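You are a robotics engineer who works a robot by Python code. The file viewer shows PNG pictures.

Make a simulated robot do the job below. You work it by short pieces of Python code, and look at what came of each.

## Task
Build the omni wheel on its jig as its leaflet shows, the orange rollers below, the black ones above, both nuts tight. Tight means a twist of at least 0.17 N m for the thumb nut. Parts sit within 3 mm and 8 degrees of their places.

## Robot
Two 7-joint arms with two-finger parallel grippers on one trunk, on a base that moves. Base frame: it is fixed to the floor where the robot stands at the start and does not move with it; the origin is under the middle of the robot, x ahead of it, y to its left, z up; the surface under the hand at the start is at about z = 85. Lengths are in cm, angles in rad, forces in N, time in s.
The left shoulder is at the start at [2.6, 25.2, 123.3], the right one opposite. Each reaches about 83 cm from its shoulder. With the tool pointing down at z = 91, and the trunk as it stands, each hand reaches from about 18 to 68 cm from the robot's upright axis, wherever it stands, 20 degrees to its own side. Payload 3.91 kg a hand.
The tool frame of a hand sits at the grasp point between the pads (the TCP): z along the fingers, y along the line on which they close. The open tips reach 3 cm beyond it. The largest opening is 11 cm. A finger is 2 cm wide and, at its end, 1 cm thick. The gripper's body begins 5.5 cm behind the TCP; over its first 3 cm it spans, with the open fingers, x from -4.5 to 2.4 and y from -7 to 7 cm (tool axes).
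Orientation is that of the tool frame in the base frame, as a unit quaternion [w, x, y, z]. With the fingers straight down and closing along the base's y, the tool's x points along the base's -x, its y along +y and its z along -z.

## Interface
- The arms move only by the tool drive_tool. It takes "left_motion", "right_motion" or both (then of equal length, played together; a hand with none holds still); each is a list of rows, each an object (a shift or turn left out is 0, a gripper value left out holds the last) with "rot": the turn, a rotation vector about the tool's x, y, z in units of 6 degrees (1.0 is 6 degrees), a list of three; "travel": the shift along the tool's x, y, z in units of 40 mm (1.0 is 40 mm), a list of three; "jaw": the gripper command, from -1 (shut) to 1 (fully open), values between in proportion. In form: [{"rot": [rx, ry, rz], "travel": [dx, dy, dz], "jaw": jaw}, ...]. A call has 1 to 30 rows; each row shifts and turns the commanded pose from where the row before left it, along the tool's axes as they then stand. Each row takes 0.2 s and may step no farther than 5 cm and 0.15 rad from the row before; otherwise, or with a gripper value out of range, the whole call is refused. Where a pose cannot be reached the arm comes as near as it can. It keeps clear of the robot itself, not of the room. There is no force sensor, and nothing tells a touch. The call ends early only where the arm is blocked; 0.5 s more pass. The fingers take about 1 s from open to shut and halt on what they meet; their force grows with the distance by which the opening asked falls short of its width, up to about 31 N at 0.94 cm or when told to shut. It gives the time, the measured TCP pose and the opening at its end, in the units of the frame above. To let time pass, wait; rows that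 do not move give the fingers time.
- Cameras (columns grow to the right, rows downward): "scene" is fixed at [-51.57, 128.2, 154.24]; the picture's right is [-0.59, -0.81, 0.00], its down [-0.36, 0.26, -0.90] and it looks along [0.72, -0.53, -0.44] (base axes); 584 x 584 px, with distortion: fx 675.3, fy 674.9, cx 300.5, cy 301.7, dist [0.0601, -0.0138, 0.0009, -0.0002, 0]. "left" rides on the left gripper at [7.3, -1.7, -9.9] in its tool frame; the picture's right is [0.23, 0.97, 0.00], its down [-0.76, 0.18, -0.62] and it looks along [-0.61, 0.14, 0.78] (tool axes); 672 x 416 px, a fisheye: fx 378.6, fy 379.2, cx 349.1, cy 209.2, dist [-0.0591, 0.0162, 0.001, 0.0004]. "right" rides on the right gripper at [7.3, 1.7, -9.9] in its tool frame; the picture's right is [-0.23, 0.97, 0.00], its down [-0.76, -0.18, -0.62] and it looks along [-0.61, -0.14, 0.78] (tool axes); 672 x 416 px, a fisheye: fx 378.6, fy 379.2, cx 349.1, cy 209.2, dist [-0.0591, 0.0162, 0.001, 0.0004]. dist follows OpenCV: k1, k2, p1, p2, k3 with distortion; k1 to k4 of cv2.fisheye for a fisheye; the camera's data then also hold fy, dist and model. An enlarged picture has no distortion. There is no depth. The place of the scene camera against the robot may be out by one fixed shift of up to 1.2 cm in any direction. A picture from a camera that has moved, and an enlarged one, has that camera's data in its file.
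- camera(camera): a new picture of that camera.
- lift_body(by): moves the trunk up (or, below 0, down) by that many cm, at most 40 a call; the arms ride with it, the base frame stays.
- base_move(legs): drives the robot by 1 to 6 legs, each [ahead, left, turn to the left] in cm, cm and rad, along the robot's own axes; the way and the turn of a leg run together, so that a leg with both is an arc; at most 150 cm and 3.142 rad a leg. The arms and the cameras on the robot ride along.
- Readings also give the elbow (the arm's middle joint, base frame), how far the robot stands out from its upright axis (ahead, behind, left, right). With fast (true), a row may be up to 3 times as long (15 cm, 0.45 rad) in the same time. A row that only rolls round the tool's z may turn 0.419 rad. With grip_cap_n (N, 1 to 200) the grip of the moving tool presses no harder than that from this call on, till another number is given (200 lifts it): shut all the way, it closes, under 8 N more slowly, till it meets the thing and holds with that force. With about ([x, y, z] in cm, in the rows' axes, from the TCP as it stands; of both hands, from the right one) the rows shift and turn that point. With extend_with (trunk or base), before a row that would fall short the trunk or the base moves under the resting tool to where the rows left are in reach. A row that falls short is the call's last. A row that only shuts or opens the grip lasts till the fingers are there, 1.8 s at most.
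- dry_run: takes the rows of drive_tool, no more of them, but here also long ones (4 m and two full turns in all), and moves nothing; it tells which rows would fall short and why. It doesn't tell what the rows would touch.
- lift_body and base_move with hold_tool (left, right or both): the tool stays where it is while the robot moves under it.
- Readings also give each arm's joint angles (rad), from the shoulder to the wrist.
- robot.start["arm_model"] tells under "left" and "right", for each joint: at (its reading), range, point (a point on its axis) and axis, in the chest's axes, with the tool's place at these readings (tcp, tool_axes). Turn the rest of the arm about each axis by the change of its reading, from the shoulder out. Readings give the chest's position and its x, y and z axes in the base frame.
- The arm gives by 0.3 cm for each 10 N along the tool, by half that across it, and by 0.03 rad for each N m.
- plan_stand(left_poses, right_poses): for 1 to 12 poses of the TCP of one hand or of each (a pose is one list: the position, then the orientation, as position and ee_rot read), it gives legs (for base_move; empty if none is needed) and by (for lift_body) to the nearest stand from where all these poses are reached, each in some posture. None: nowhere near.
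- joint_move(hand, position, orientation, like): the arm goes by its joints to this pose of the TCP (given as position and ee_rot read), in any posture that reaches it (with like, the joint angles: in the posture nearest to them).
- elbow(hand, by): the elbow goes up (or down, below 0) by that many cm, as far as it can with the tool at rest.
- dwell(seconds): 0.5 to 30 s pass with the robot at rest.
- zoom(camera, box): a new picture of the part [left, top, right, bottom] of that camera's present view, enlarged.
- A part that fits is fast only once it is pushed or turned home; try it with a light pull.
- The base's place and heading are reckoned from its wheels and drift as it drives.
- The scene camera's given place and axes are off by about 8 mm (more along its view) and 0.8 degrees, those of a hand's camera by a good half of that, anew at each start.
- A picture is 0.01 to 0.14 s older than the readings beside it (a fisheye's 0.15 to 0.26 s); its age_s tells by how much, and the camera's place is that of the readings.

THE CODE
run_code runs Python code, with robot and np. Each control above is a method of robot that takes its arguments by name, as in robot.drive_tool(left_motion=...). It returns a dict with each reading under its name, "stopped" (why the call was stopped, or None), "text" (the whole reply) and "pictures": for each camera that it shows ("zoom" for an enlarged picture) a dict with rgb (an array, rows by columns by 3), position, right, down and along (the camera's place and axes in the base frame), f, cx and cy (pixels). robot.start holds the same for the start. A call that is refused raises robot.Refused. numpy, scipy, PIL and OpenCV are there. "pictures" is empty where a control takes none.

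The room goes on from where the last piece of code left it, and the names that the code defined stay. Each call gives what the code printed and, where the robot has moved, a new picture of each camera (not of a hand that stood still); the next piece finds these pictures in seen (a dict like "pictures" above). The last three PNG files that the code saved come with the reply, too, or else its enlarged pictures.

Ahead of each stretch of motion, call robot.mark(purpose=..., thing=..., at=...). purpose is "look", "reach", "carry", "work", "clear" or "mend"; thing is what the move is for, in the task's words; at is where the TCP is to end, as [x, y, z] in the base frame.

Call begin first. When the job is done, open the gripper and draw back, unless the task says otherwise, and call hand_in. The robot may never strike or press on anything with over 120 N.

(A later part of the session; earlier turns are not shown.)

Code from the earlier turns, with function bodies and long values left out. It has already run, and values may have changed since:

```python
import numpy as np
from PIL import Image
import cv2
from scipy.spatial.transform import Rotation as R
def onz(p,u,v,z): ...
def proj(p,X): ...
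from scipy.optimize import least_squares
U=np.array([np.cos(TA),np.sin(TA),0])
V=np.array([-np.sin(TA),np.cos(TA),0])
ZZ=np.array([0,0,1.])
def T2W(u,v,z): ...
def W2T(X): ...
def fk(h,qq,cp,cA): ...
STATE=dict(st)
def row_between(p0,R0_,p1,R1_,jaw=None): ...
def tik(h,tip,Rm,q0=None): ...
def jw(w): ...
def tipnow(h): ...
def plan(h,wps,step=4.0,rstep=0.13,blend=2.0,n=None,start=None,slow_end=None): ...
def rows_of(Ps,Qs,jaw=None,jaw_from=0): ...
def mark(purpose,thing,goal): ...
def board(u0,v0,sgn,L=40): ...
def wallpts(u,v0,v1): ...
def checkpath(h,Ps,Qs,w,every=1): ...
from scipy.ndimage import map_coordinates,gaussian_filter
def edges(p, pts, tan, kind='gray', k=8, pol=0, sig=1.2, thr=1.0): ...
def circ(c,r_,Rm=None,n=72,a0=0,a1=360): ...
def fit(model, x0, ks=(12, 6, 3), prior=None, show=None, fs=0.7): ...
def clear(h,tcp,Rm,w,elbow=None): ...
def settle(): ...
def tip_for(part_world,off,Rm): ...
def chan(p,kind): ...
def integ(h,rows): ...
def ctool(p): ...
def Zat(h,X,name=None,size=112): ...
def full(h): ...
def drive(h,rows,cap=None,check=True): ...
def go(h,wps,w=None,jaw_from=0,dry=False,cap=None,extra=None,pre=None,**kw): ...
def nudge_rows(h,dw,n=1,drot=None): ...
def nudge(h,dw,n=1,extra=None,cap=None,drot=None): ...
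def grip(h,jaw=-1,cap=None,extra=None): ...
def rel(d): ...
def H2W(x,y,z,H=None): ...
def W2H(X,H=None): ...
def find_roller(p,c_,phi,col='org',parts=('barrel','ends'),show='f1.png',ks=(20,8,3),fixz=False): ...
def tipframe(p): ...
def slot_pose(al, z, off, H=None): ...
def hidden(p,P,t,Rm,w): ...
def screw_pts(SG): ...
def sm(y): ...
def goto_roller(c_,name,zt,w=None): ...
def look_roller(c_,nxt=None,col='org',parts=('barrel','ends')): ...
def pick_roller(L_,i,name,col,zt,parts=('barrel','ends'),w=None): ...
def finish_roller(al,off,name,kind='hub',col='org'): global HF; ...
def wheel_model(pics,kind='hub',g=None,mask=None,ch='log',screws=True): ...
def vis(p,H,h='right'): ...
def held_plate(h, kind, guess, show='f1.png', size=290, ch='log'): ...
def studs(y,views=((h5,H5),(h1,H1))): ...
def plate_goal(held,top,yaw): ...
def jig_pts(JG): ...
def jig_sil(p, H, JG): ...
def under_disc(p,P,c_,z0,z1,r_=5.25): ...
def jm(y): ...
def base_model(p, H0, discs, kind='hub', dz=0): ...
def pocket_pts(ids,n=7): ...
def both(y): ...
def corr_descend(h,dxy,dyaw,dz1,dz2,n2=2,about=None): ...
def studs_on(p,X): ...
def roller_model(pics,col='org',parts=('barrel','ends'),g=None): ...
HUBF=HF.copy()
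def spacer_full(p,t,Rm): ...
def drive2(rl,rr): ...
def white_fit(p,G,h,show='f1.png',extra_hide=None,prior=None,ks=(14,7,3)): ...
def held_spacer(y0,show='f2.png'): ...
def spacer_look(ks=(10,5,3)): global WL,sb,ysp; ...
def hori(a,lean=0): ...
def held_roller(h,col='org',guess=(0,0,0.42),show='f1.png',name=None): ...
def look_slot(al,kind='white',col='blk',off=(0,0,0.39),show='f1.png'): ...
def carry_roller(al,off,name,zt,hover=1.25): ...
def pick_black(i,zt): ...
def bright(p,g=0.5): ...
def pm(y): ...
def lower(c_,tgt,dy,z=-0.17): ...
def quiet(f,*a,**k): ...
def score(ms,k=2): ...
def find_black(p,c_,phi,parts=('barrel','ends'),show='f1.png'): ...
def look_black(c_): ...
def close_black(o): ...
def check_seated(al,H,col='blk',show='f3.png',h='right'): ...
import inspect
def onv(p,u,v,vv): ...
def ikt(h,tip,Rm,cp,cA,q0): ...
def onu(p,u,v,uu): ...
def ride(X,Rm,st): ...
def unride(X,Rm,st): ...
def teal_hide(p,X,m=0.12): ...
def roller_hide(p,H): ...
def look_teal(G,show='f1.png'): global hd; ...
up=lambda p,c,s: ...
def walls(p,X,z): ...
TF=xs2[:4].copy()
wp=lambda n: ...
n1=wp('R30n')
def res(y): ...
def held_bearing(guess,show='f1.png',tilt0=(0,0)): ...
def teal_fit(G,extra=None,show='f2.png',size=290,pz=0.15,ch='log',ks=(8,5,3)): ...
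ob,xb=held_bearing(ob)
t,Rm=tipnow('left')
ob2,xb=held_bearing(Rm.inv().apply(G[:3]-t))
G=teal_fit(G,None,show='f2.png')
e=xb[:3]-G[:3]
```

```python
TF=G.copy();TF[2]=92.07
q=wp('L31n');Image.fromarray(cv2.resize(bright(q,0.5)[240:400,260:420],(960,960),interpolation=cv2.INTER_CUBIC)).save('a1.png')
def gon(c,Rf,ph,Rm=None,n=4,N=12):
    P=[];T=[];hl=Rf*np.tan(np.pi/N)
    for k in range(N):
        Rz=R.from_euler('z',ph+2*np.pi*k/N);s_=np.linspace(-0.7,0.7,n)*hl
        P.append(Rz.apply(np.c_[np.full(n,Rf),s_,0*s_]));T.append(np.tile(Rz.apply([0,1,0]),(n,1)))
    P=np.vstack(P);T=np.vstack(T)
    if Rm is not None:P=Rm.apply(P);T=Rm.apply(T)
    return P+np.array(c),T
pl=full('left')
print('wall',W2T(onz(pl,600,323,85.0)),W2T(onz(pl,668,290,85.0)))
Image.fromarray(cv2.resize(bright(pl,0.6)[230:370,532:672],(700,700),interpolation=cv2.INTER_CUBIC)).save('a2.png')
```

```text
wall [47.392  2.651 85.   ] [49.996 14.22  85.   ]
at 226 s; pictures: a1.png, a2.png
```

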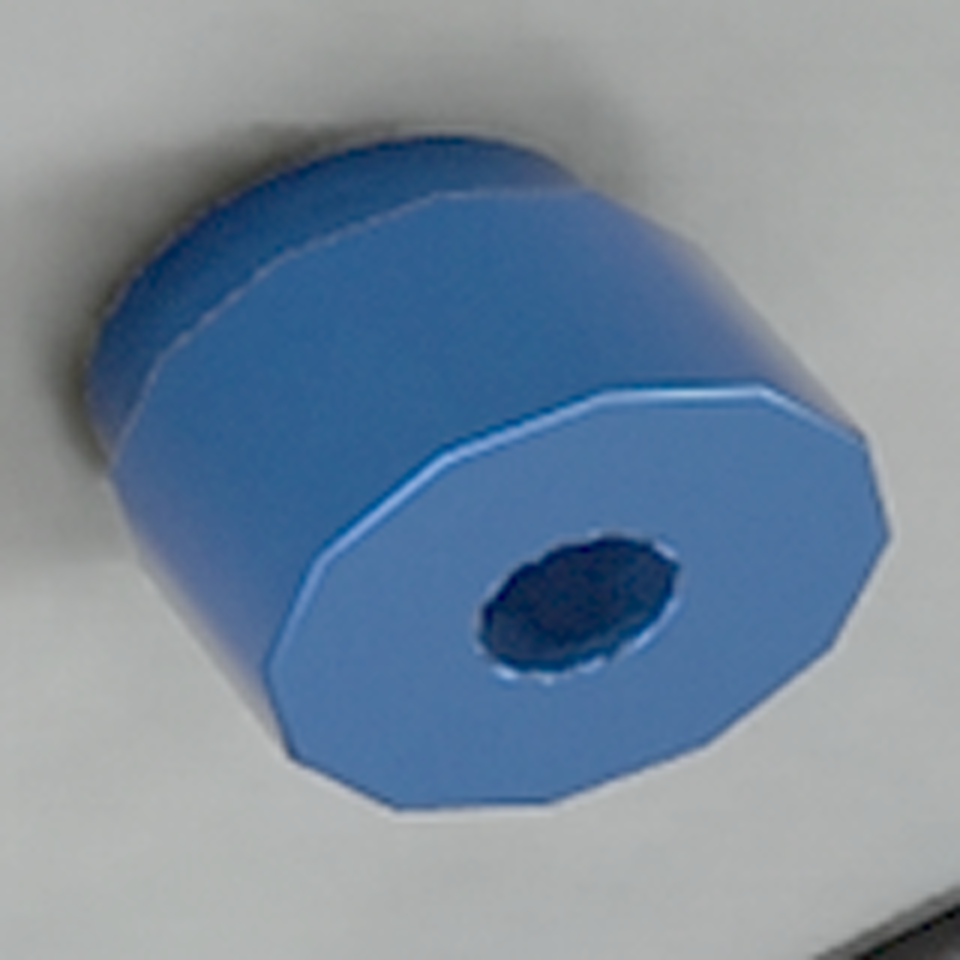

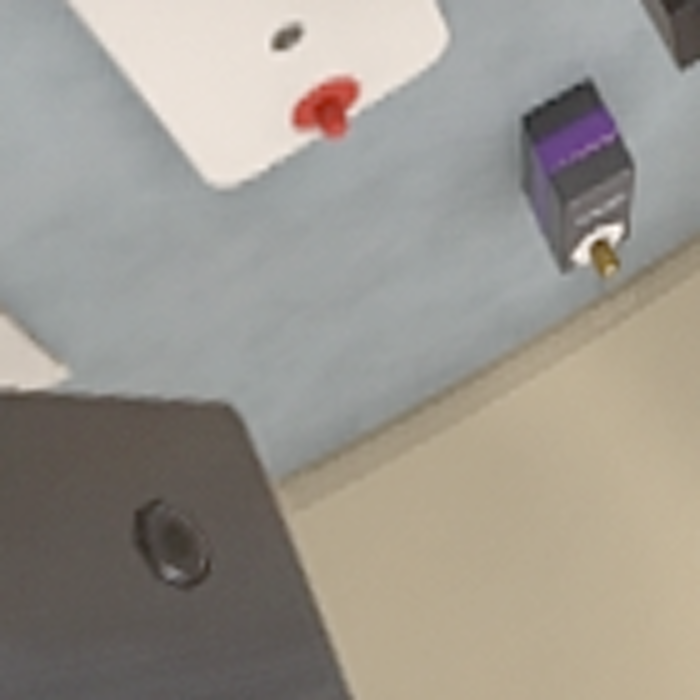

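```python
print('wall',W2T(onz(pl,532+285/5,230+480/5,85.0)),W2T(onz(pl,532+690/5,230+237/5,85.0)))
cv=lambda u,v:(260+(u+0.5)/6-0.5,240+(v+0.5)/6-0.5)
top=[(440,457),(598,396),(758,388),(865,441),(890,535),(835,648),(708,745),(550,804),(397,811),(290,757),(268,668),(320,553)]
low={0:(272,266),1:(437,196),2:(590,190),11:(165,350),10:(110,470)}
def resn(y):
    cx,cy,Hn_,Rc_,ph,hh=y;out=[]
    for k,uv in enumerate(top):
        an=ph+sg*k*np.pi/6;out.append(proj(q,[cx+Rc_*np.cos(an),cy+Rc_*np.sin(an),85+Hn_])[0]-cv(*uv))
        if k in low: out.append(proj(q,[cx+Rc_*np.cos(an),cy+Rc_*np.sin(an),85+Hn_-hh])[0]-cv(*low[k]))
    return np.r_[np.ravel(out),(Hn_-1.6)*50]
c0=onz(q,*cv(580,603),86.6);v0=onz(q,*cv(*top[0]),86.6)-c0
for sg in(1,-1):
    s=least_squares(resn,[c0[0],c0[1],1.6,1.1,np.arctan2(v0[1],v0[0]),1.1]);print(sg,s.x.round(3),np.abs(s.fun).max().round(2),W2T([s.x[0],s.x[1],85]))
    if np.abs(s.fun).max()<3: yn=s.x
o=np.array(q['position']);az=np.degrees(np.arctan2(o[1]-yn[1],o[0]-yn[0]))
print('hole',fit(lambda y:[(q,*circ([yn[0],yn[1],85+yn[2]],y[0],n=24),'log',0)],[0.34],ks=(4,3)))
print('collar r,z',fit(lambda y:[(q,*circ([yn[0],yn[1],y[1]],y[0],n=30,a0=az-80,a1=az+70),'blue',0)],[0.95,85.0],ks=(6,3),show='f1.png'))
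```

```text
wall [46.333  1.066 85.   ] [45.845 14.764 85.   ]
1 [28.495 81.317  1.6   -0.634 -1.652  2.202] 44.93 [-5.56  66.273 85.   ]
-1 [28.527 81.331  1.6    1.088 -1.346  1.167] 1.59 [-5.527 66.281 85.   ]
fit n 24 inl 24 mad 0.24
hole [0.331]
fit n 30 inl 30 mad 0.08
collar r,z [ 0.927 84.926]
at 226 s; pictures: f1.png
```

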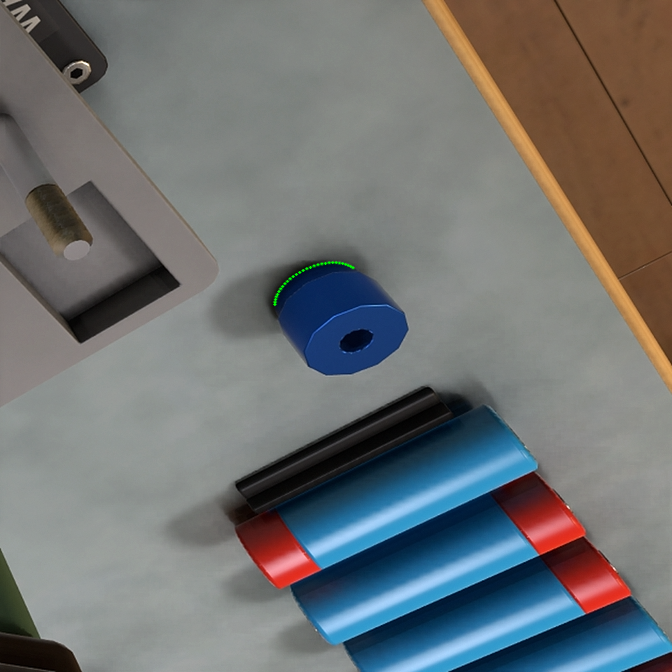

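```python
NF=1.06;NH=1.7;NHD=1.2
def nut_model(p,x,tilt=False,hide=None,Rf=None):
    # x: top centre, facet phase, [tilt x,y]
    Rn=R.from_rotvec([x[4],x[5],0]) if len(x)>4 else R.identity()
    P,T=gon(x[:3],Rf or NF,x[3],Rn);Ph,Th=circ(x[:3],0.331,Rn,n=24);return P,T,Ph,Th
def find_nut(p,c0,ph=None,pz=0.1,show='f1.png',ks=(10,5,3),tilt=False,fingers=False):
    o=np.array(p['position']);best=None
    if ph is None:
        # facet phase from the far outline
        for ph_ in np.radians(np.arange(0,30,3)):
            P,T=gon(c0,NF,ph_);far=((P-c0)@(c0-o)*1)>0.05*np.linalg.norm(c0-o)
            i,uv,nn=edges(p,P[far],T[far],'blue',max(ks),0)
            if len(i)<8: continue
            r_=((proj(p,P[far][i])-uv)*nn).sum(1);A_=np.c_[nn,np.ones(len(i))];r_=r_-A_@np.linalg.lstsq(A_,r_,rcond=None)[0]
            sc=np.median(abs(r_))
            if best is None or sc<best[0]: best=(sc,ph_)
        ph=best[1]
    x0=np.r_[c0,ph,[0,0] if tilt is True else (tilt if tilt is not False else [])]
    P,T,Ph,Th=nut_model(p,x0);far=((P-c0)@(c0-o))>0
    v=np.ones(len(P),bool)
    if fingers:
        t,Rm=tipframe(p);v=np.abs(Rm.inv().apply(P-t)[:,1])<NF*0.93
    def m(x):
        P,T,Ph,Th=nut_model(p,x);return [(p,P[far&v],T[far&v],'blue',0),(p,P[~far&v],T[~far&v],'log',0),(p,Ph,Th,'log',0)]
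    x=fit(m,x0,ks=ks,show=show,prior=lambda x:np.full(3,(x[2]-c0[2])/pz));print('nut',W2T(x[:3]),'phase',np.degrees(x[3]-HUBF[3]).round(1)%30,np.degrees(x[4:]).round(1));return x
Image.fromarray(cv2.resize(bright(n1,0.6)[280:420,465:605],(840,840),interpolation=cv2.INTER_CUBIC)).save('a1.png')
c0=onz(n1,553,360,86.7);x1=find_nut(n1,c0,ks=(5,3),pz=0.02)
```

```text
fit n 72 inl 61 mad 0.46
nut [39.546  0.091 86.699] phase 16.9 []
at 226 s; pictures: a1.png, f1.png
```

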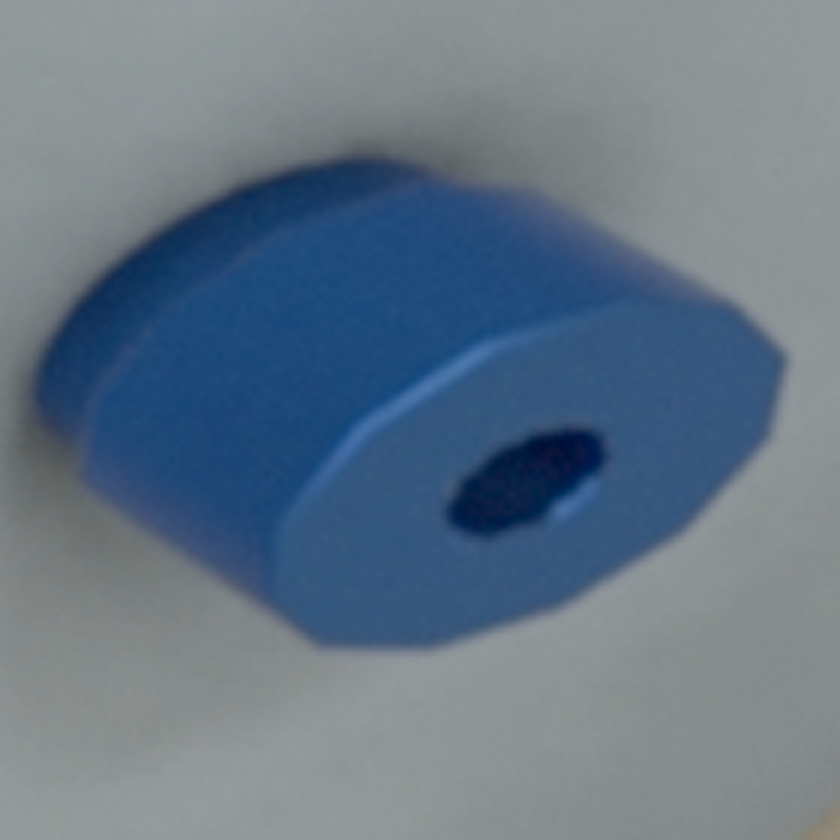

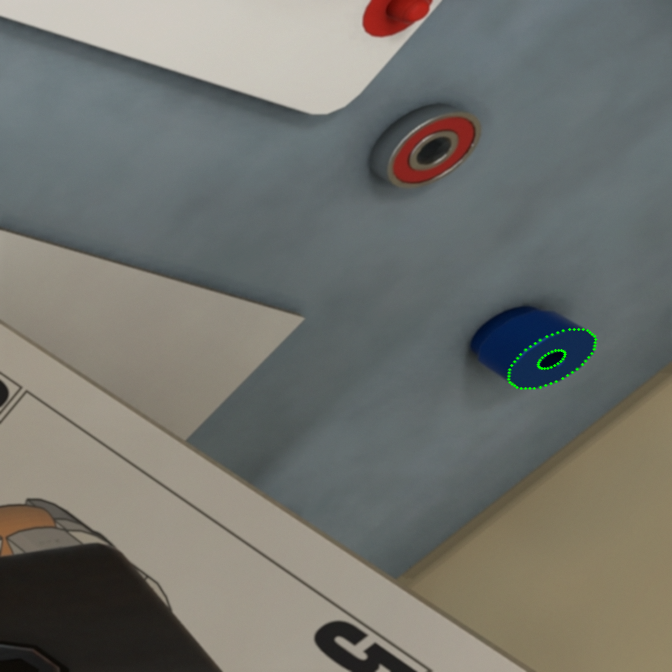

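```python
OBS={'omni':board(14.2,-1.3,-1),'walker':board(26,63.6,-1),'wall':wallpts(45.6,-20,30)}
t,Rm=tipnow('left');N1=x1[:3].copy();RN=hori(-13,4.5)
wps=[(t+4.5*ZZ,Rm),(T2W(19,9.5,96),hori(-45,4.5)),(T2W(32,8.5,92.8),hori(-28,4.5)),(T2W(38.3,4,90),hori(-18,4.5)),(N1+1.0*ZZ,RN)]
Ps,Qs=go('left',wps,w=3.4,jaw_from=3,blend=3,dry=True);checkpath('left',Ps,Qs,3.4)
print([W2T(P_+Q_.apply([0,0,3])).round(1).tolist() for P_,Q_ in zip(Ps,Qs)])
x=tik('left',N1-1.05*ZZ,RN);el=fk('left',x,np.array(STATE['chest position']),STATE['chest axes'])[2][3];print(clear('left',N1-1.05*ZZ-RN.apply([0,0,3]),RN,3.4,el))
```

```text
15 rows: every row is in reach
1 0.0 {'omni': ('fing', 13.3), 'walker': ('fore', 13.4), 'wall': ('fore', 19.0)}
2 0.0 {'omni': ('fing', 14.2), 'walker': ('fore', 14.0), 'wall': ('fore', 19.0)}
3 0.0 {'omni': ('fing', 12.2), 'walker': ('fore', 13.1), 'wall': ('fore', 18.3)}
4 0.0 {'omni': ('fing', 10.6), 'walker': ('fore', 12.5), 'wall': ('fore', 18.1)}
5 0.0 {'omni': ('fing', 9.7), 'walker': ('fore', 12.1), 'wall': ('fore', 18.6)}
6 0.0 {'omni': ('fing', 8.6), 'walker': ('fore', 12.0), 'wall': ('fore', 19.4)}
7 0.0 {'omni': ('fing', 7.7), 'walker': ('fore', 12.0), 'wall': ('fore', 19.4)}
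8 0.0 {'omni': ('bulge', 6.3), 'walker': ('fore', 11.9), 'wall': ('fore', 18.4)}
9 0.0 {'omni': ('body', 4.7), 'walker': ('fore', 10.9), 'wall': ('body', 15.3)}
10 0.0 {'omni': ('body', 4.5), 'walker': ('fore', 8.7), 'wall': ('bulge', 11.7)}
11 0.0 {'omni': ('wrist', 4.6), 'walker': ('fore', 6.8), 'wall': ('bulge', 8.3)}
12 0.0 {'omni': ('wrist', 3.6), 'walker': ('fore', 5.8), 'wall': ('bulge', 5.3)}
13 0.0 {'omni': ('wrist', 3.4), 'walker': ('fore', 5.8), 'wall': ('bulge', 2.9)}
14 0.0 {'omni': ('wrist', 3.3), 'walker': ('fore', 6.7), 'wall': ('bulge', 2.1)}
15 0.0 {'omni': ('wrist', 3.5), 'walker': ('fore', 7.3), 'wall': ('bulge', 1.8)}
[[0.4, 0.8, 92.1], [0.4, 0.8, 93.4], [0.9, 1.1, 96.0], [4.3, 2.6, 96.5], [7.7, 4.2, 96.4], [11.2, 5.9, 96.3], [14.6, 7.5, 96.1], [18.2, 8.9, 96.0], [21.9, 9.3, 95.3], [25.6, 9.0, 94.4], [29.3, 8.7, 93.5], [32.8, 7.7, 92.4], [35.8, 5.8, 91.1], [38.3, 3.4, 89.7], [39.2, 1.2, 88.3], [39.5, 0.1, 87.7]]
left 0.0 [ 2.04  0.88 -1.68  0.88 -1.56  1.4  -2.29] elbow [ 20.3  25.6 110.9] wrist [ 37.9   0.5 107.6]
{'omni': ('wrist', 4.2), 'walker': ('fore', 6.8), 'wall': ('bulge', 1.8)}
at 226 s; pictures: scene
```

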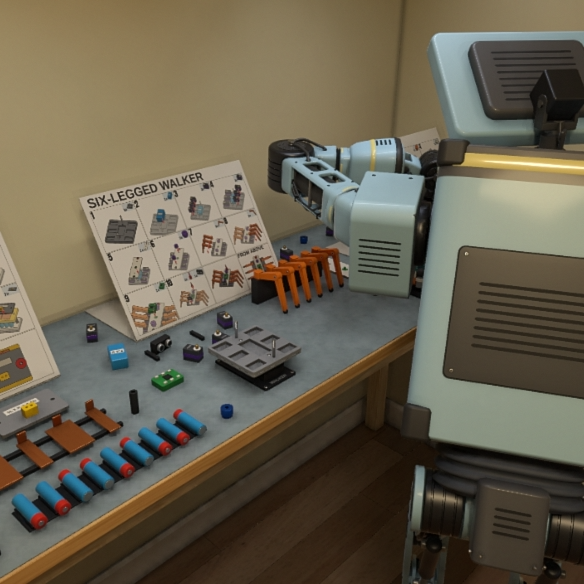

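```python
mark('reach','thumb nut',(N1-1.05*ZZ,RN))
go('left',wps,w=3.4,jaw_from=3,blend=3);settle()
a=Zat('left',N1,'L34n',size=112);x1=find_nut(a,N1,ph=x1[3],ks=(20,8,3),pz=0.1);t,Rm=tipframe(a);print('tip frame',Rm.inv().apply(x1[:3]-t).round(3))
Image.fromarray(bright(a,0.6)).save('a1.png')
```

```text
left cmd tip [39.55  0.09 87.7 ] read-cmd [0.14 0.11 0.04] rot [0.1  0.14 0.24] w 3.37 j [ 2.07  0.88 -1.68  0.87 -1.56  1.44 -2.3 ] elb [ 20.  26. 112.] t 229.4
fit n 13 inl 12 mad 0.68
nut [39.666  0.099 86.573] phase 18.4 []
tip frame [-0.027  0.035  1.132]
at 230 s; pictures: scene, left, f1.png, a1.png
```

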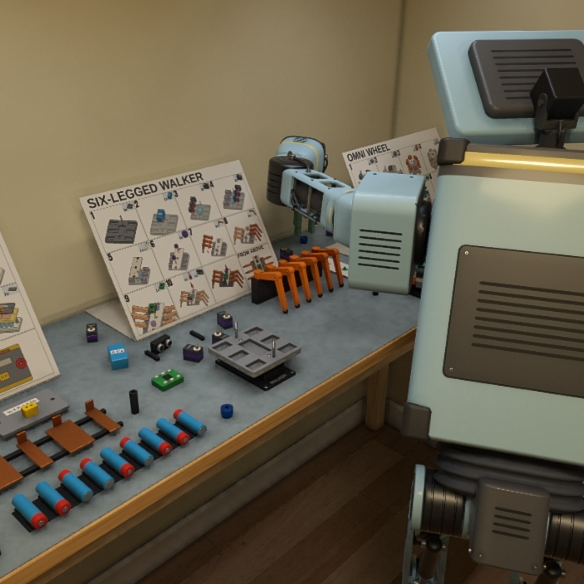

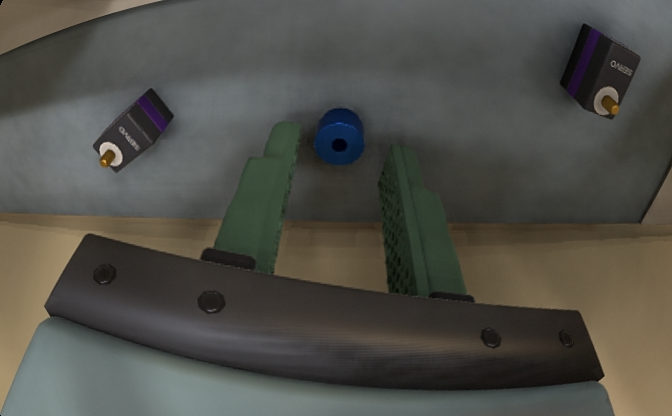

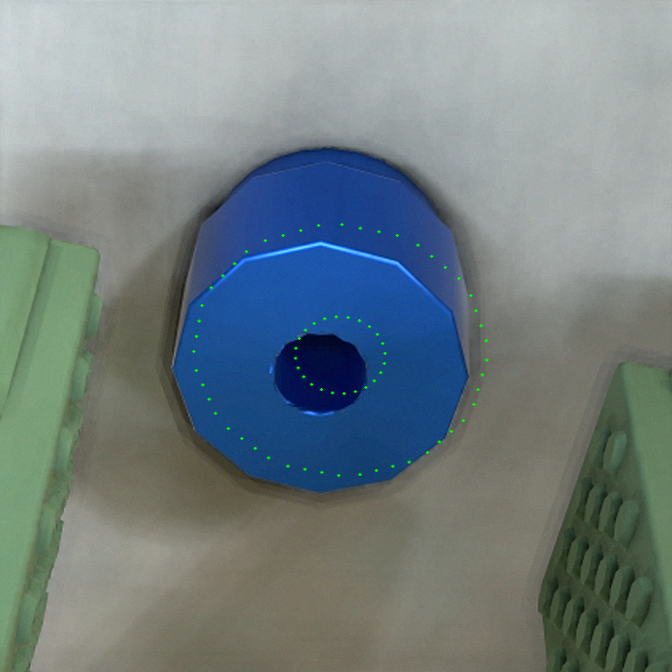

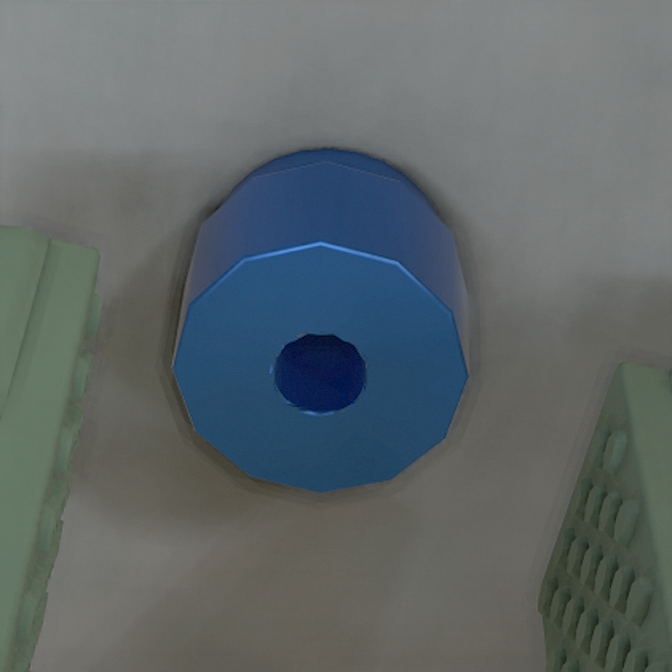

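```python
def nut_seed(p,c0):
    I=p['rgb'].astype(float);B=gaussian_filter(chan(p,'blue'),2);m=(B>45).astype(np.uint8)
    m=cv2.morphologyEx(m,cv2.MORPH_CLOSE,np.ones((15,15),np.uint8))
    uv0=proj(p,c0)[0];r_=np.linalg.norm(proj(p,c0+0.3*np.array(p['right']))[0]-uv0)
    Gs=np.log(I[...,1]+I[...,2]+10);S_=gaussian_filter(Gs,r_*0.45)-gaussian_filter(Gs,r_*1.3)
    m=cv2.erode(m,np.ones((int(3*r_),int(3*r_)),np.uint8));S_[m==0]=9
    v_,u_=np.unravel_index(S_.argmin(),S_.shape);return onz(p,u_,v_,c0[2])
c0=nut_seed(a,N1);print(W2T(c0))
x1=find_nut(a,c0,ph=None,ks=(8,5,3),pz=0.1);t,Rm=tipframe(a);print('tip frame',Rm.inv().apply(x1[:3]-t).round(3))
pl=full('left');print('wall',W2T(onz(pl,60,215,85)),W2T(onz(pl,560,223,85)),W2T(onz(pl,340,223,85)))
```

```text
[39.655 -0.026 86.699]
fit n 73 inl 59 mad 0.59
nut [39.825 -0.046 86.568] phase 14.4 []
tip frame [-0.213 -0.073  1.151]
wall [ 46.32  -21.138  85.   ] [45.642 13.79  85.   ] [46.015 -0.072 85.   ]
at 230 s; pictures: f1.png
```

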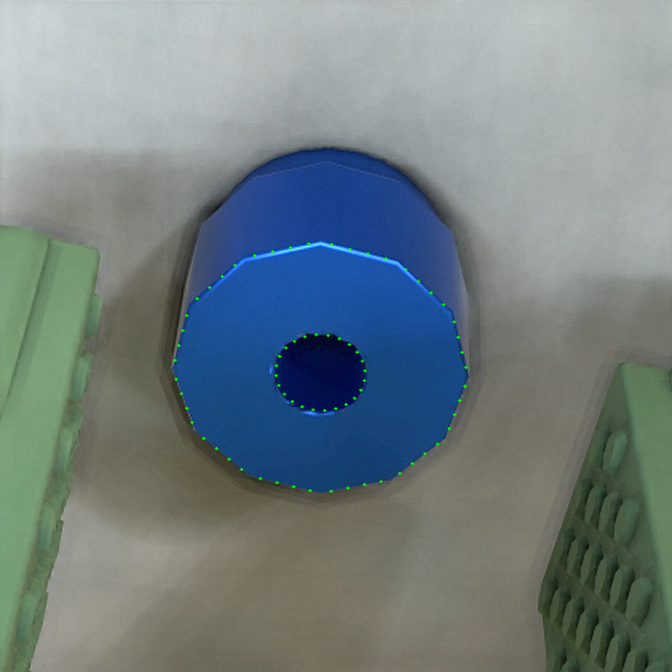

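```python
NF=1.05
x1=find_nut(a,x1[:3],ph=x1[3],ks=(5,3),pz=0.3,show=None)
o=np.array(a['position']);az=np.degrees(np.arctan2(o[1]-x1[1],o[0]-x1[0]))
print('collar z',fit(lambda y:[(a,*circ([x1[0],x1[1],y[0]],0.927,n=30,a0=az-35,a1=az+35),'blue',0)],[85.0],ks=(6,3))-x1[2])
c=onz(a,*proj(a,x1[:3])[0],(x1[2]+86.68)/2)
t,Rm=tipnow('left');dy=np.radians((np.degrees(x1[3]-HUBF[3])+13+15)%30-15);print(W2T(c),np.degrees(dy))
R1=R.from_euler('z',dy)*Rm;goal=c-1.12*ZZ
mark('reach','thumb nut',(goal,R1))
corr_descend('left',goal-t,dy,0.6,t[2]-goal[2],n2=2)
a=Zat('left',c,size=112);x1=find_nut(a,nut_seed(a,c),ph=x1[3],ks=(8,5,3),pz=0.2);t,Rm=tipframe(a);print('tip frame',Rm.inv().apply(x1[:3]-t).round(3))
```

```text
fit n 72 inl 63 mad 0.39
nut [39.748 -0.041 86.687] phase 14.3 []
fit n 30 inl 30 mad 0.25
collar z [-1.671]
[39.75  -0.041 86.684] -2.7317887681813033
left cmd tip [39.75 -0.04 85.56] read-cmd [-0.1   0.08 -0.07] rot [-0.03  0.03  0.32] w 3.37 j [ 2.02  0.87 -1.67  0.85 -1.56  1.4  -2.35] elb [ 20.  25. 111.] t 230.9
fit n 71 inl 58 mad 0.37
nut [39.834 -0.058 86.724] phase 14.2 []
tip frame [-0.174  0.005 -1.15 ]
at 231 s; pictures: scene, left, f1.png
```

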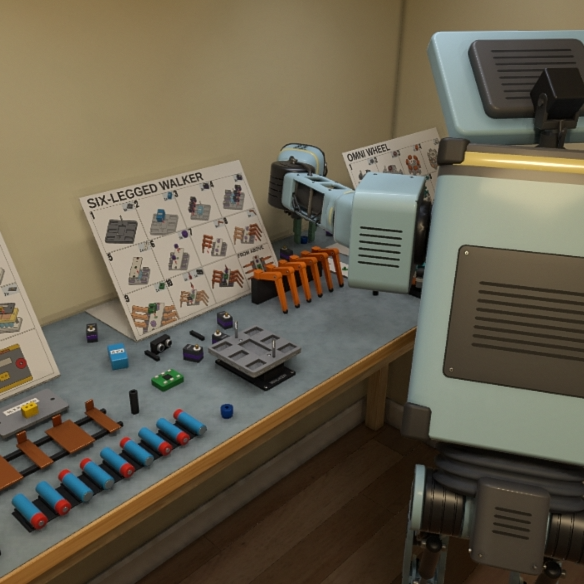

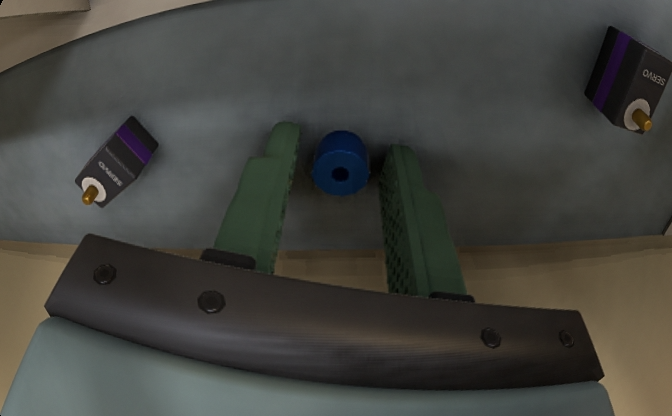

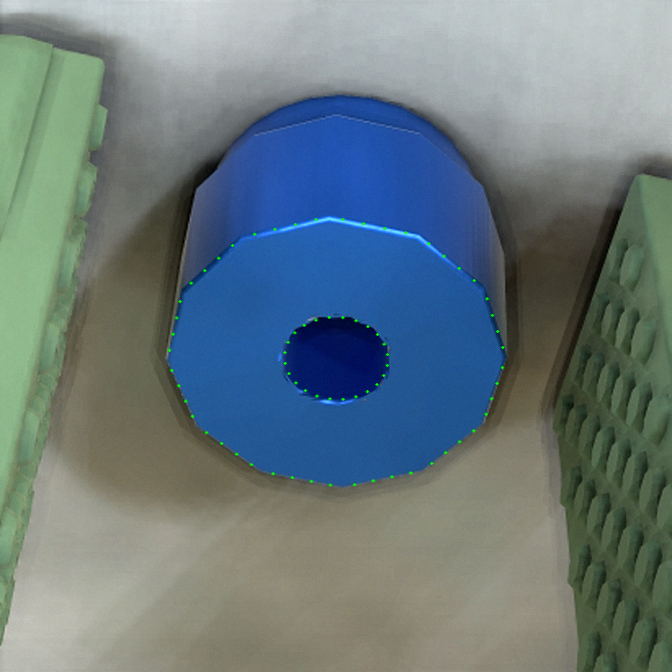

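```python
grip('left',-1,cap=16);settle()
def held_nut(guess,ph,show='f1.png',tilt=True,pz=0.3,size=112):
    t,Rm=tipnow('left');a=Zat('left',t+Rm.apply(guess),size=size);t,Rm=tipframe(a);c0=t+Rm.apply(guess);ty=np.arctan2(*Rm.apply([0,1,0])[1::-1])
    x=find_nut(a,c0,ph=ty+ph,ks=(12,6,3),pz=pz,tilt=tilt,fingers=True,show=show);o=Rm.inv().apply(x[:3]-t);print('held nut',o.round(3),'phase rel tool',np.degrees((x[3]-ty+np.pi/12)%(np.pi/6)-np.pi/12).round(1));return o,x,a
on,xn,a=held_nut((-0.17,0,-1.15),0,tilt=False)
t,Rg=tipnow('left');RG0=Rg;print(STATE['left_width'])
SF=H2W(0,-2.35,1.05,TF)
for aa in(180,190,200):
    Rf_=R.from_euler('z',aa+15.7,degrees=True)*Rg;q0=np.array([2.22,0.8,-1.66,2.1,-1.5,1.5,2.5]);tik('left',tip_for(SF+2.3*ZZ,on,Rf_),Rf_,q0)
```

```text
left cmd tip [39.75 -0.04 85.56] read-cmd [-0.11  0.08 -0.08] rot [-0.03  0.03  0.32] w 2.03 j [ 2.02  0.87 -1.67  0.85 -1.56  1.4  -2.35] elb [ 20.  25. 111.] t 232.5
fit n 60 inl 51 mad 0.35
nut [39.836 -0.081 86.728] phase 15.200000000000003 []
held nut [-0.183 -0.017 -1.154] phase rel tool 0.7
2.03
left 0.0 [ 2.21  0.82 -1.62  2.02 -1.39  1.53  2.27] elbow [ 19.5  24.1 115.6] wrist [  2.2  -1.5 116.2]
left 0.0 [ 2.22  0.83 -1.63  2.04 -1.4   1.51  2.45] elbow [ 19.5  24.4 115.7] wrist [  2.2  -1.2 116.2]
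left 0.0 [ 2.23  0.84 -1.64  2.05 -1.41  1.5   2.63] elbow [ 19.6  24.6 115.8] wrist [  2.1  -0.9 116.2]
at 233 s; pictures: scene, left, f1.png
```

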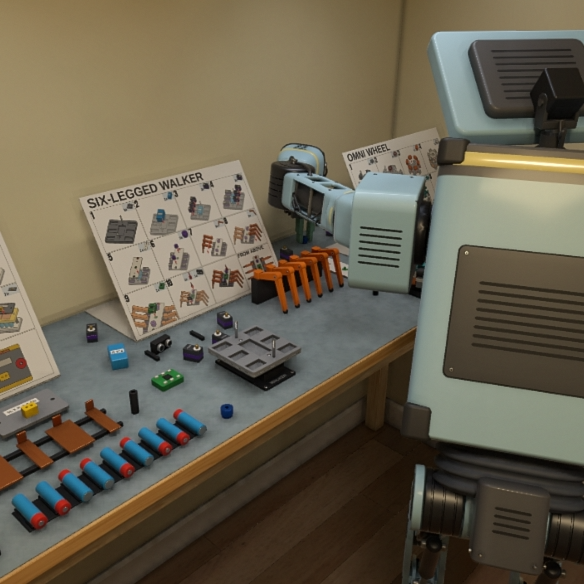

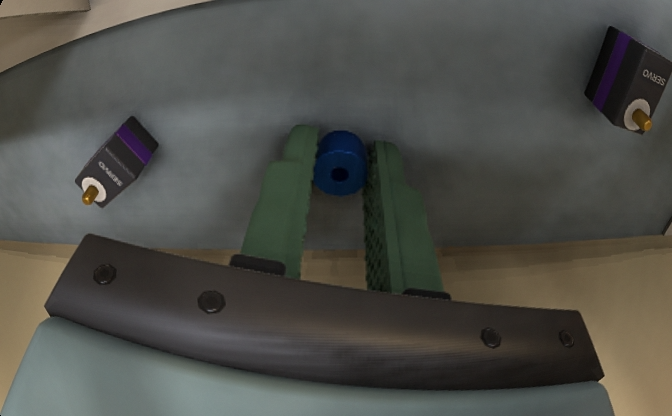

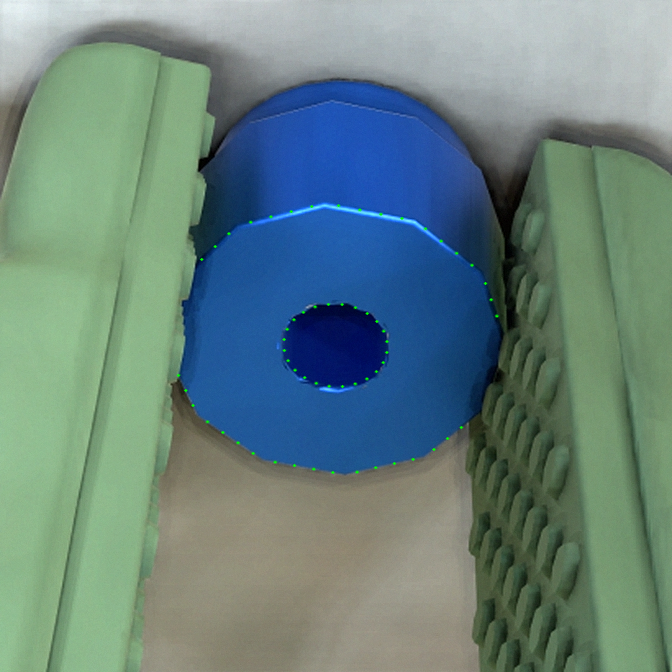

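```python
t,Rg=tipnow('left')
Rz=lambda d:R.from_euler('z',d,degrees=True)
RF=Rz(200+15.7)*Rg;th=np.radians(167);Rmid=RF*R.from_euler('z',th)
gh=tip_for(SF+(1.67+2.3)*ZZ,on,RF)
wps=[(t+2.2*ZZ,Rg),(T2W(38.3,4,90.5),Rz(-3)*Rg),(T2W(32,8.5,93.5),Rz(-8)*Rg),(T2W(19,9.5,97),Rz(0)*Rg),(gh,Rmid)]
Ps,Qs=plan('left',wps,blend=3,rstep=0.145);checkpath('left',Ps[:12],Qs[:12],2.2)
def roll_rows(deg,mx=0.415):
    # deg about world up (fingers down): positive = anticlockwise from above
    n=int(np.ceil(abs(np.radians(deg))/mx));return [{'rot':[0,0,float(-deg/n/6)],'travel':[0,0,0]} for i in range(n)]
rows=rows_of(Ps,Qs)+roll_rows(np.degrees(th));print(len(rows),W2T(gh));print(robot.dry_run(left_motion=rows)['text'])
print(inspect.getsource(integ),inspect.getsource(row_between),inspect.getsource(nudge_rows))
```

```text
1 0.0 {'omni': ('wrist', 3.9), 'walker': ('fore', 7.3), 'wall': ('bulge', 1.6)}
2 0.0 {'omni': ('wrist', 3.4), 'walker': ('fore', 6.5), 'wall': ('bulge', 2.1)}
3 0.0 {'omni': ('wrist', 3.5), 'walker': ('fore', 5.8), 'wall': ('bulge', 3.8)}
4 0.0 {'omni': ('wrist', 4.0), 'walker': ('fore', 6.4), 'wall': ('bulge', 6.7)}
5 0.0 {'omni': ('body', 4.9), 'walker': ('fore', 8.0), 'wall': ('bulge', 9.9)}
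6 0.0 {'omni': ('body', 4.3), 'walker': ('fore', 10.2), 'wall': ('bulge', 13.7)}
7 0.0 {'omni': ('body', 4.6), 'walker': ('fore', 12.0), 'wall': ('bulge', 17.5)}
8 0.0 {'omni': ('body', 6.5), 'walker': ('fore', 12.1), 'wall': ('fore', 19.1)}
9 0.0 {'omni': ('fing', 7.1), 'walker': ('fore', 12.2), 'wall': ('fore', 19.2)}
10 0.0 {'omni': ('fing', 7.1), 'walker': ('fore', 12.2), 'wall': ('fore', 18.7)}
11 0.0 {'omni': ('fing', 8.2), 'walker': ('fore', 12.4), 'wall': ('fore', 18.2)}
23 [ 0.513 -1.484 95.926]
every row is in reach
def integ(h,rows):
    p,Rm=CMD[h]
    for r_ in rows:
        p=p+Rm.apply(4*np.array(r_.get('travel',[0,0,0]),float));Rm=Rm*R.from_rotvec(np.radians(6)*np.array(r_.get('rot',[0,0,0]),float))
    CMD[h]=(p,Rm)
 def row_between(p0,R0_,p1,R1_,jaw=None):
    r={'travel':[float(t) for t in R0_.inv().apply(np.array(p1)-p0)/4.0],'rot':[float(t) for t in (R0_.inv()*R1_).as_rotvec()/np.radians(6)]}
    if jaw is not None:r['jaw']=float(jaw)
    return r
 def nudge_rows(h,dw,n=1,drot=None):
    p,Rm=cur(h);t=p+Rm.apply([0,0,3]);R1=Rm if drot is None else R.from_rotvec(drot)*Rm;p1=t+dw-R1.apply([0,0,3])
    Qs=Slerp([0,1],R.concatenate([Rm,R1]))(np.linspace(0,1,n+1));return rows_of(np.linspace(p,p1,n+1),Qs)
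at 233 s; pictures: scene
```

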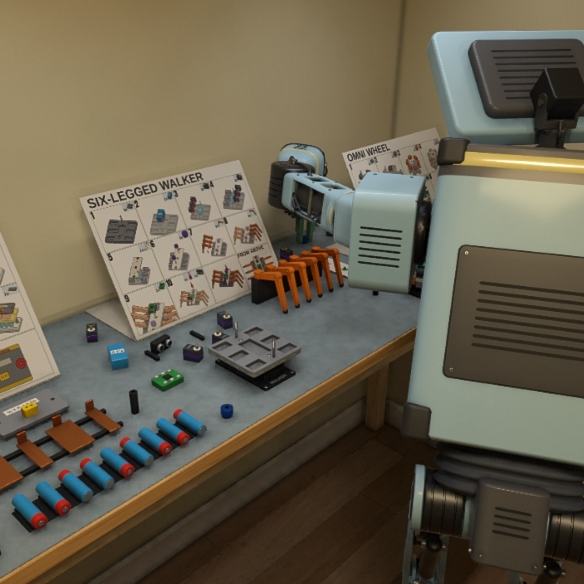

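```python
mark('carry','thumb nut',(gh-2.4*ZZ,RF))
drive('left',rows);settle()
print(np.degrees((tipnow('left')[1]*RF.inv()).as_rotvec()))
on,xn,a=held_nut(on,0,tilt=False)
G=teal_fit(TF,[(xn[:3],xn[2]-1.7,xn[2],1.2)],ks=(14,7,3))
a=Zat('left',G[:3],size=170);Image.fromarray(bright(a,0.6)).save('a1.png')
```

```text
left cmd tip [ 0.51 -1.48 95.93] read-cmd [ 0.   -0.22  0.07] rot [-0.03  0.24 -0.06] w 2.03 j [ 2.44  0.81 -1.83  2.04 -1.29  1.41  2.59] elb [ 19.  25. 120.] t 238.3
[0. 0. 0.]
fit n 55 inl 43 mad 0.51
nut [ 0.335 -1.553 96.983] phase 20.5 []
held nut [-0.276  0.002 -1.038] phase rel tool 0.6
fit n 146 inl 125 mad 0.29
teal [ 0.469  0.922 92.011] 9.77
at 239 s; pictures: scene, left, f1.png, f2.png, a1.png
```

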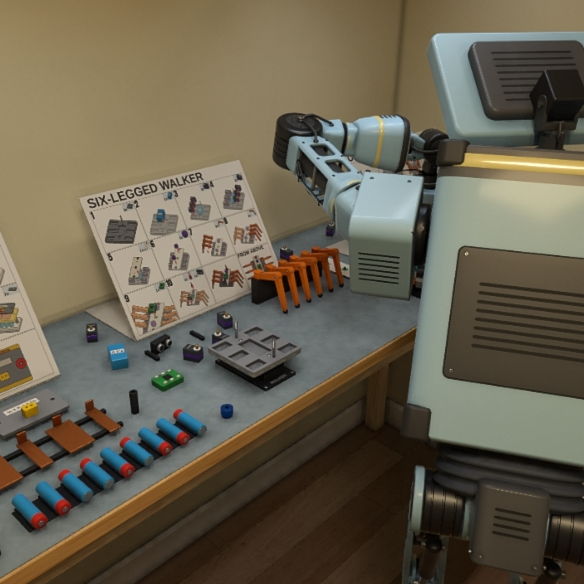

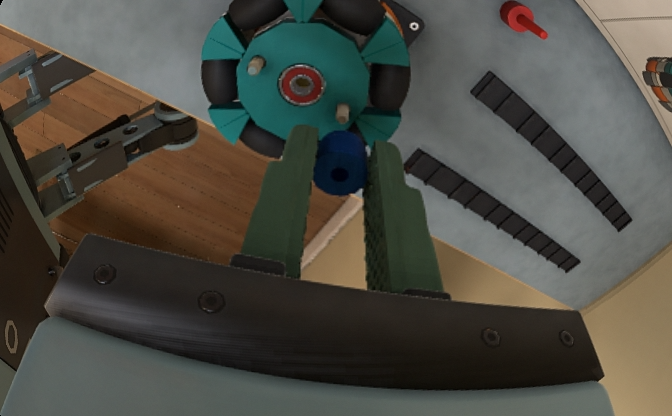

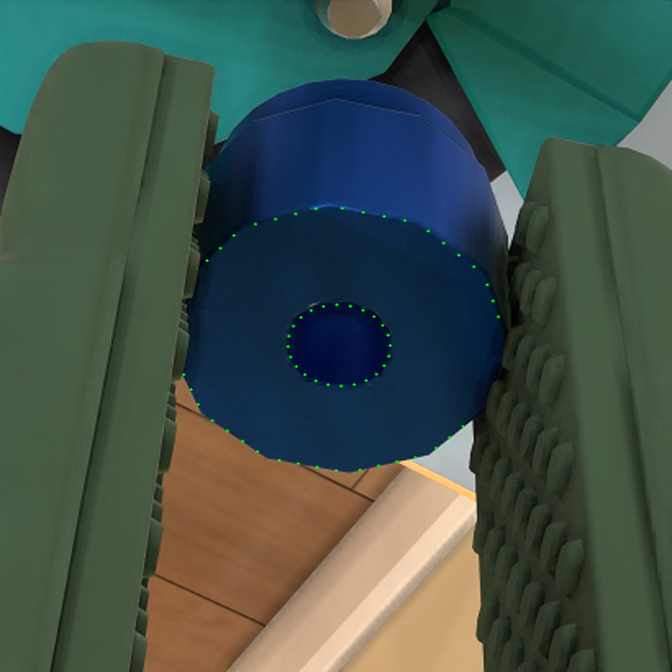

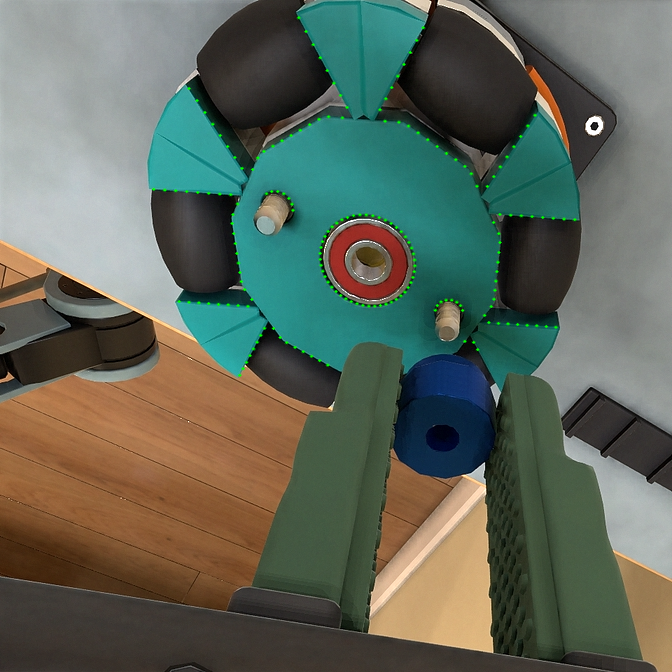

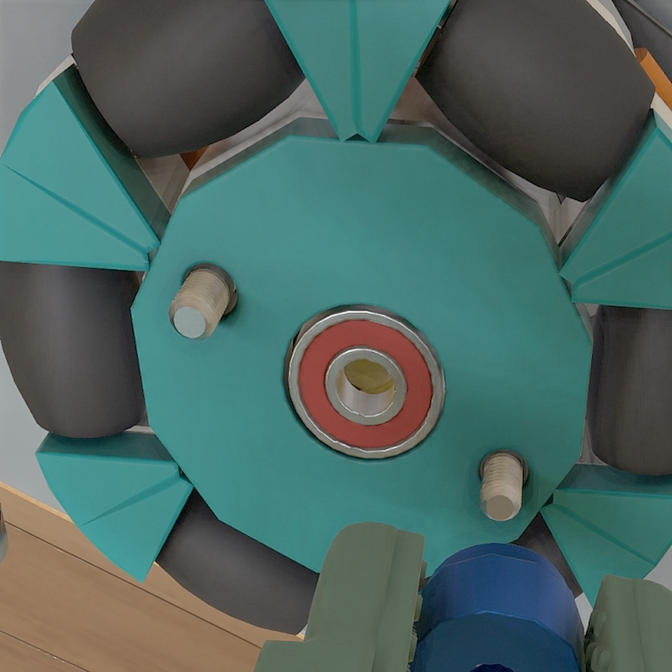

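```python
y=fit(studs_on(a,G),[0,0,0.008,1.05],ks=(10,5,3),show=None);print('studs rel teal',y.round(3),np.degrees(y[2]))
YS_=y.copy()
def stud_at(G,s_,y=None):
    y=YS_ if y is None else y;return H2W(y[0]-s_*2.35*y[2],y[1]+s_*2.35,y[3],G)
t,Rm=tipnow('left')
# nut's top on the sight line just measured, at the depth found when it was gripped
pn=Zat('left',xn[:3]);oc=Rm.inv().apply(pn['position']-t);on_=oc+(on-oc)*(-1.13-oc[2])/(on[2]-oc[2]);print(on_);on=on_
NHT=1.67
def nut_bottom(): t,Rm=tipnow('left');return t+Rm.apply(on)-NHT*ZZ
e=nut_bottom()-stud_at(G,-1);print('nut - stud',rel(e).round(3))
corr_descend('left',-e,0,0.7,e[2]-0.3,n2=2)
nb=nut_bottom();G=teal_fit(G,[(nb,nb[2],nb[2]+1.7,1.2)],pz=0.1);e=nb-stud_at(G,-1);print('nut - stud',rel(e).round(3))
a=Zat('left',G[:3],size=170);y2=fit(lambda y:studs_on(a,G)(np.r_[y,YS_[2],YS_[3]])[:1],YS_[:2],ks=(8,4),show='f1.png');print(y2)
```

```text
fit n 39 inl 35 mad 0.22
studs rel teal [-0.001  0.017  0.003  1.099] 0.15510994052050764
[-0.216 -0.009 -1.13 ]
nut - stud [-0.09  -0.11   2.289]
left cmd tip [ 0.6  -1.37 93.94] read-cmd [ 0.02 -0.09  0.1 ] rot [-0.    0.13 -0.06] w 2.03 j [ 2.41  0.82 -1.85  2.05 -1.33  1.38  2.6 ] elb [ 19.  25. 119.] t 239.8
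fit n 130 inl 116 mad 0.23
teal [ 0.496  0.883 92.034] 9.79
nut - stud [-0.028  0.039  0.277]
fit n 19 inl 19 mad 0.2
[0.005 0.02 ]
at 240 s; pictures: scene, left, f2.png, f1.png
```

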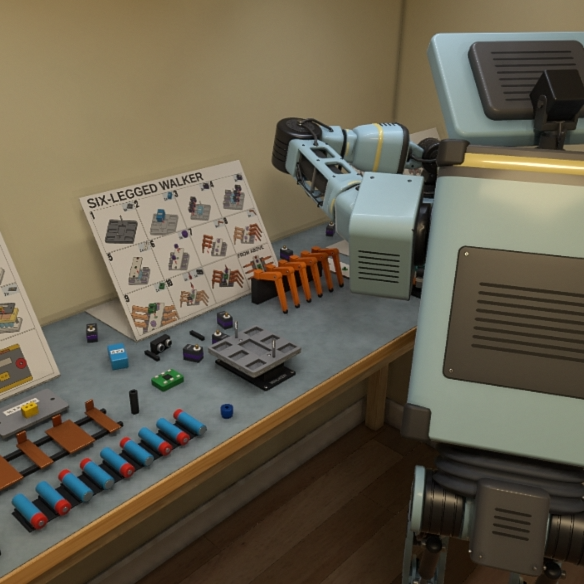

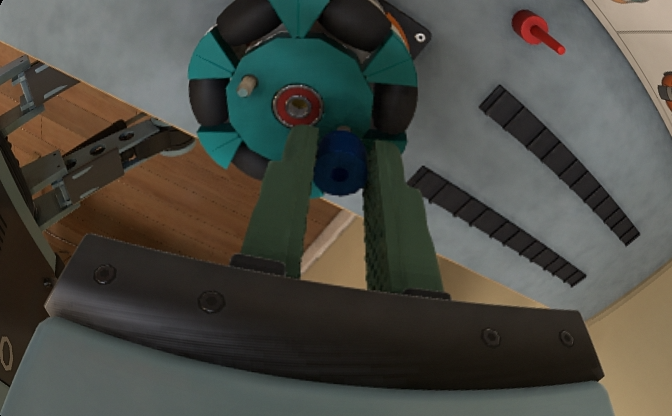

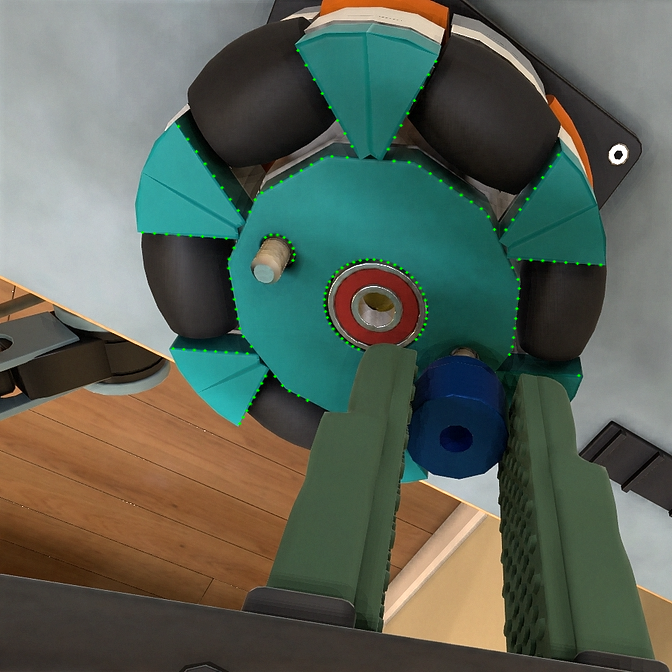

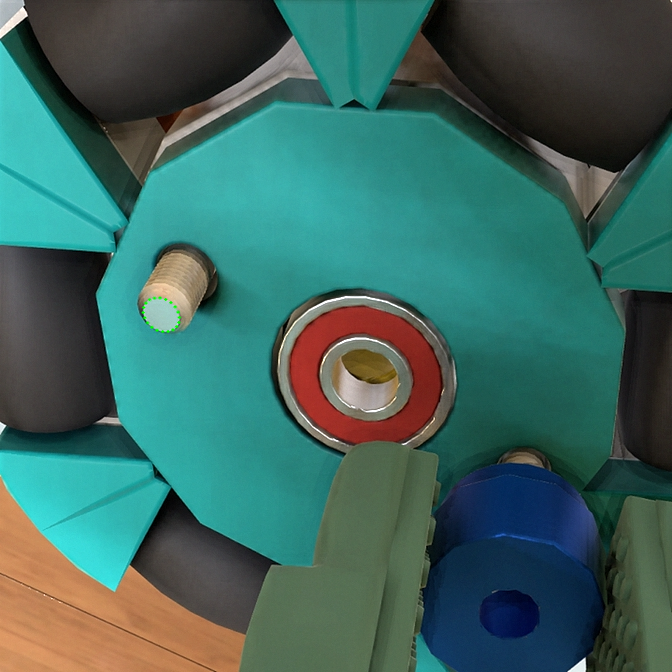

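```python
G0=G.copy()
corr_descend('left',-0.8*e,0,0.12,e[2]+0.27,n2=2)
nb=nut_bottom();G=teal_fit(G,[(nb,nb[2],nb[2]+1.7,1.2)],pz=0.3);e=nb-stud_at(G,-1);print('nut - stud',rel(e).round(3),'apparent teal shift',rel(G[:3]-G0[:3]).round(3))
o2,xn,a=held_nut(on,0,tilt=False,pz=0.02)
```

```text
left cmd tip [ 0.63 -1.41 93.39] read-cmd [0.02 0.07 0.17] rot [-0.11  0.1  -0.06] w 2.03 j [ 2.4   0.82 -1.86  2.05 -1.35  1.36  2.6 ] elb [ 19.  25. 119.] t 241.2
fit n 126 inl 119 mad 0.26
teal [ 0.493  0.872 92.117] 9.76
nut - stud [-0.001  0.019 -0.353] apparent teal shift [-0.003 -0.011  0.083]
fit n 51 inl 37 mad 0.56
nut [ 0.508 -1.436 94.528] phase 20.599999999999994 []
held nut [-0.213 -0.015 -1.125] phase rel tool 0.8
at 242 s; pictures: scene, left, f2.png, f1.png
```

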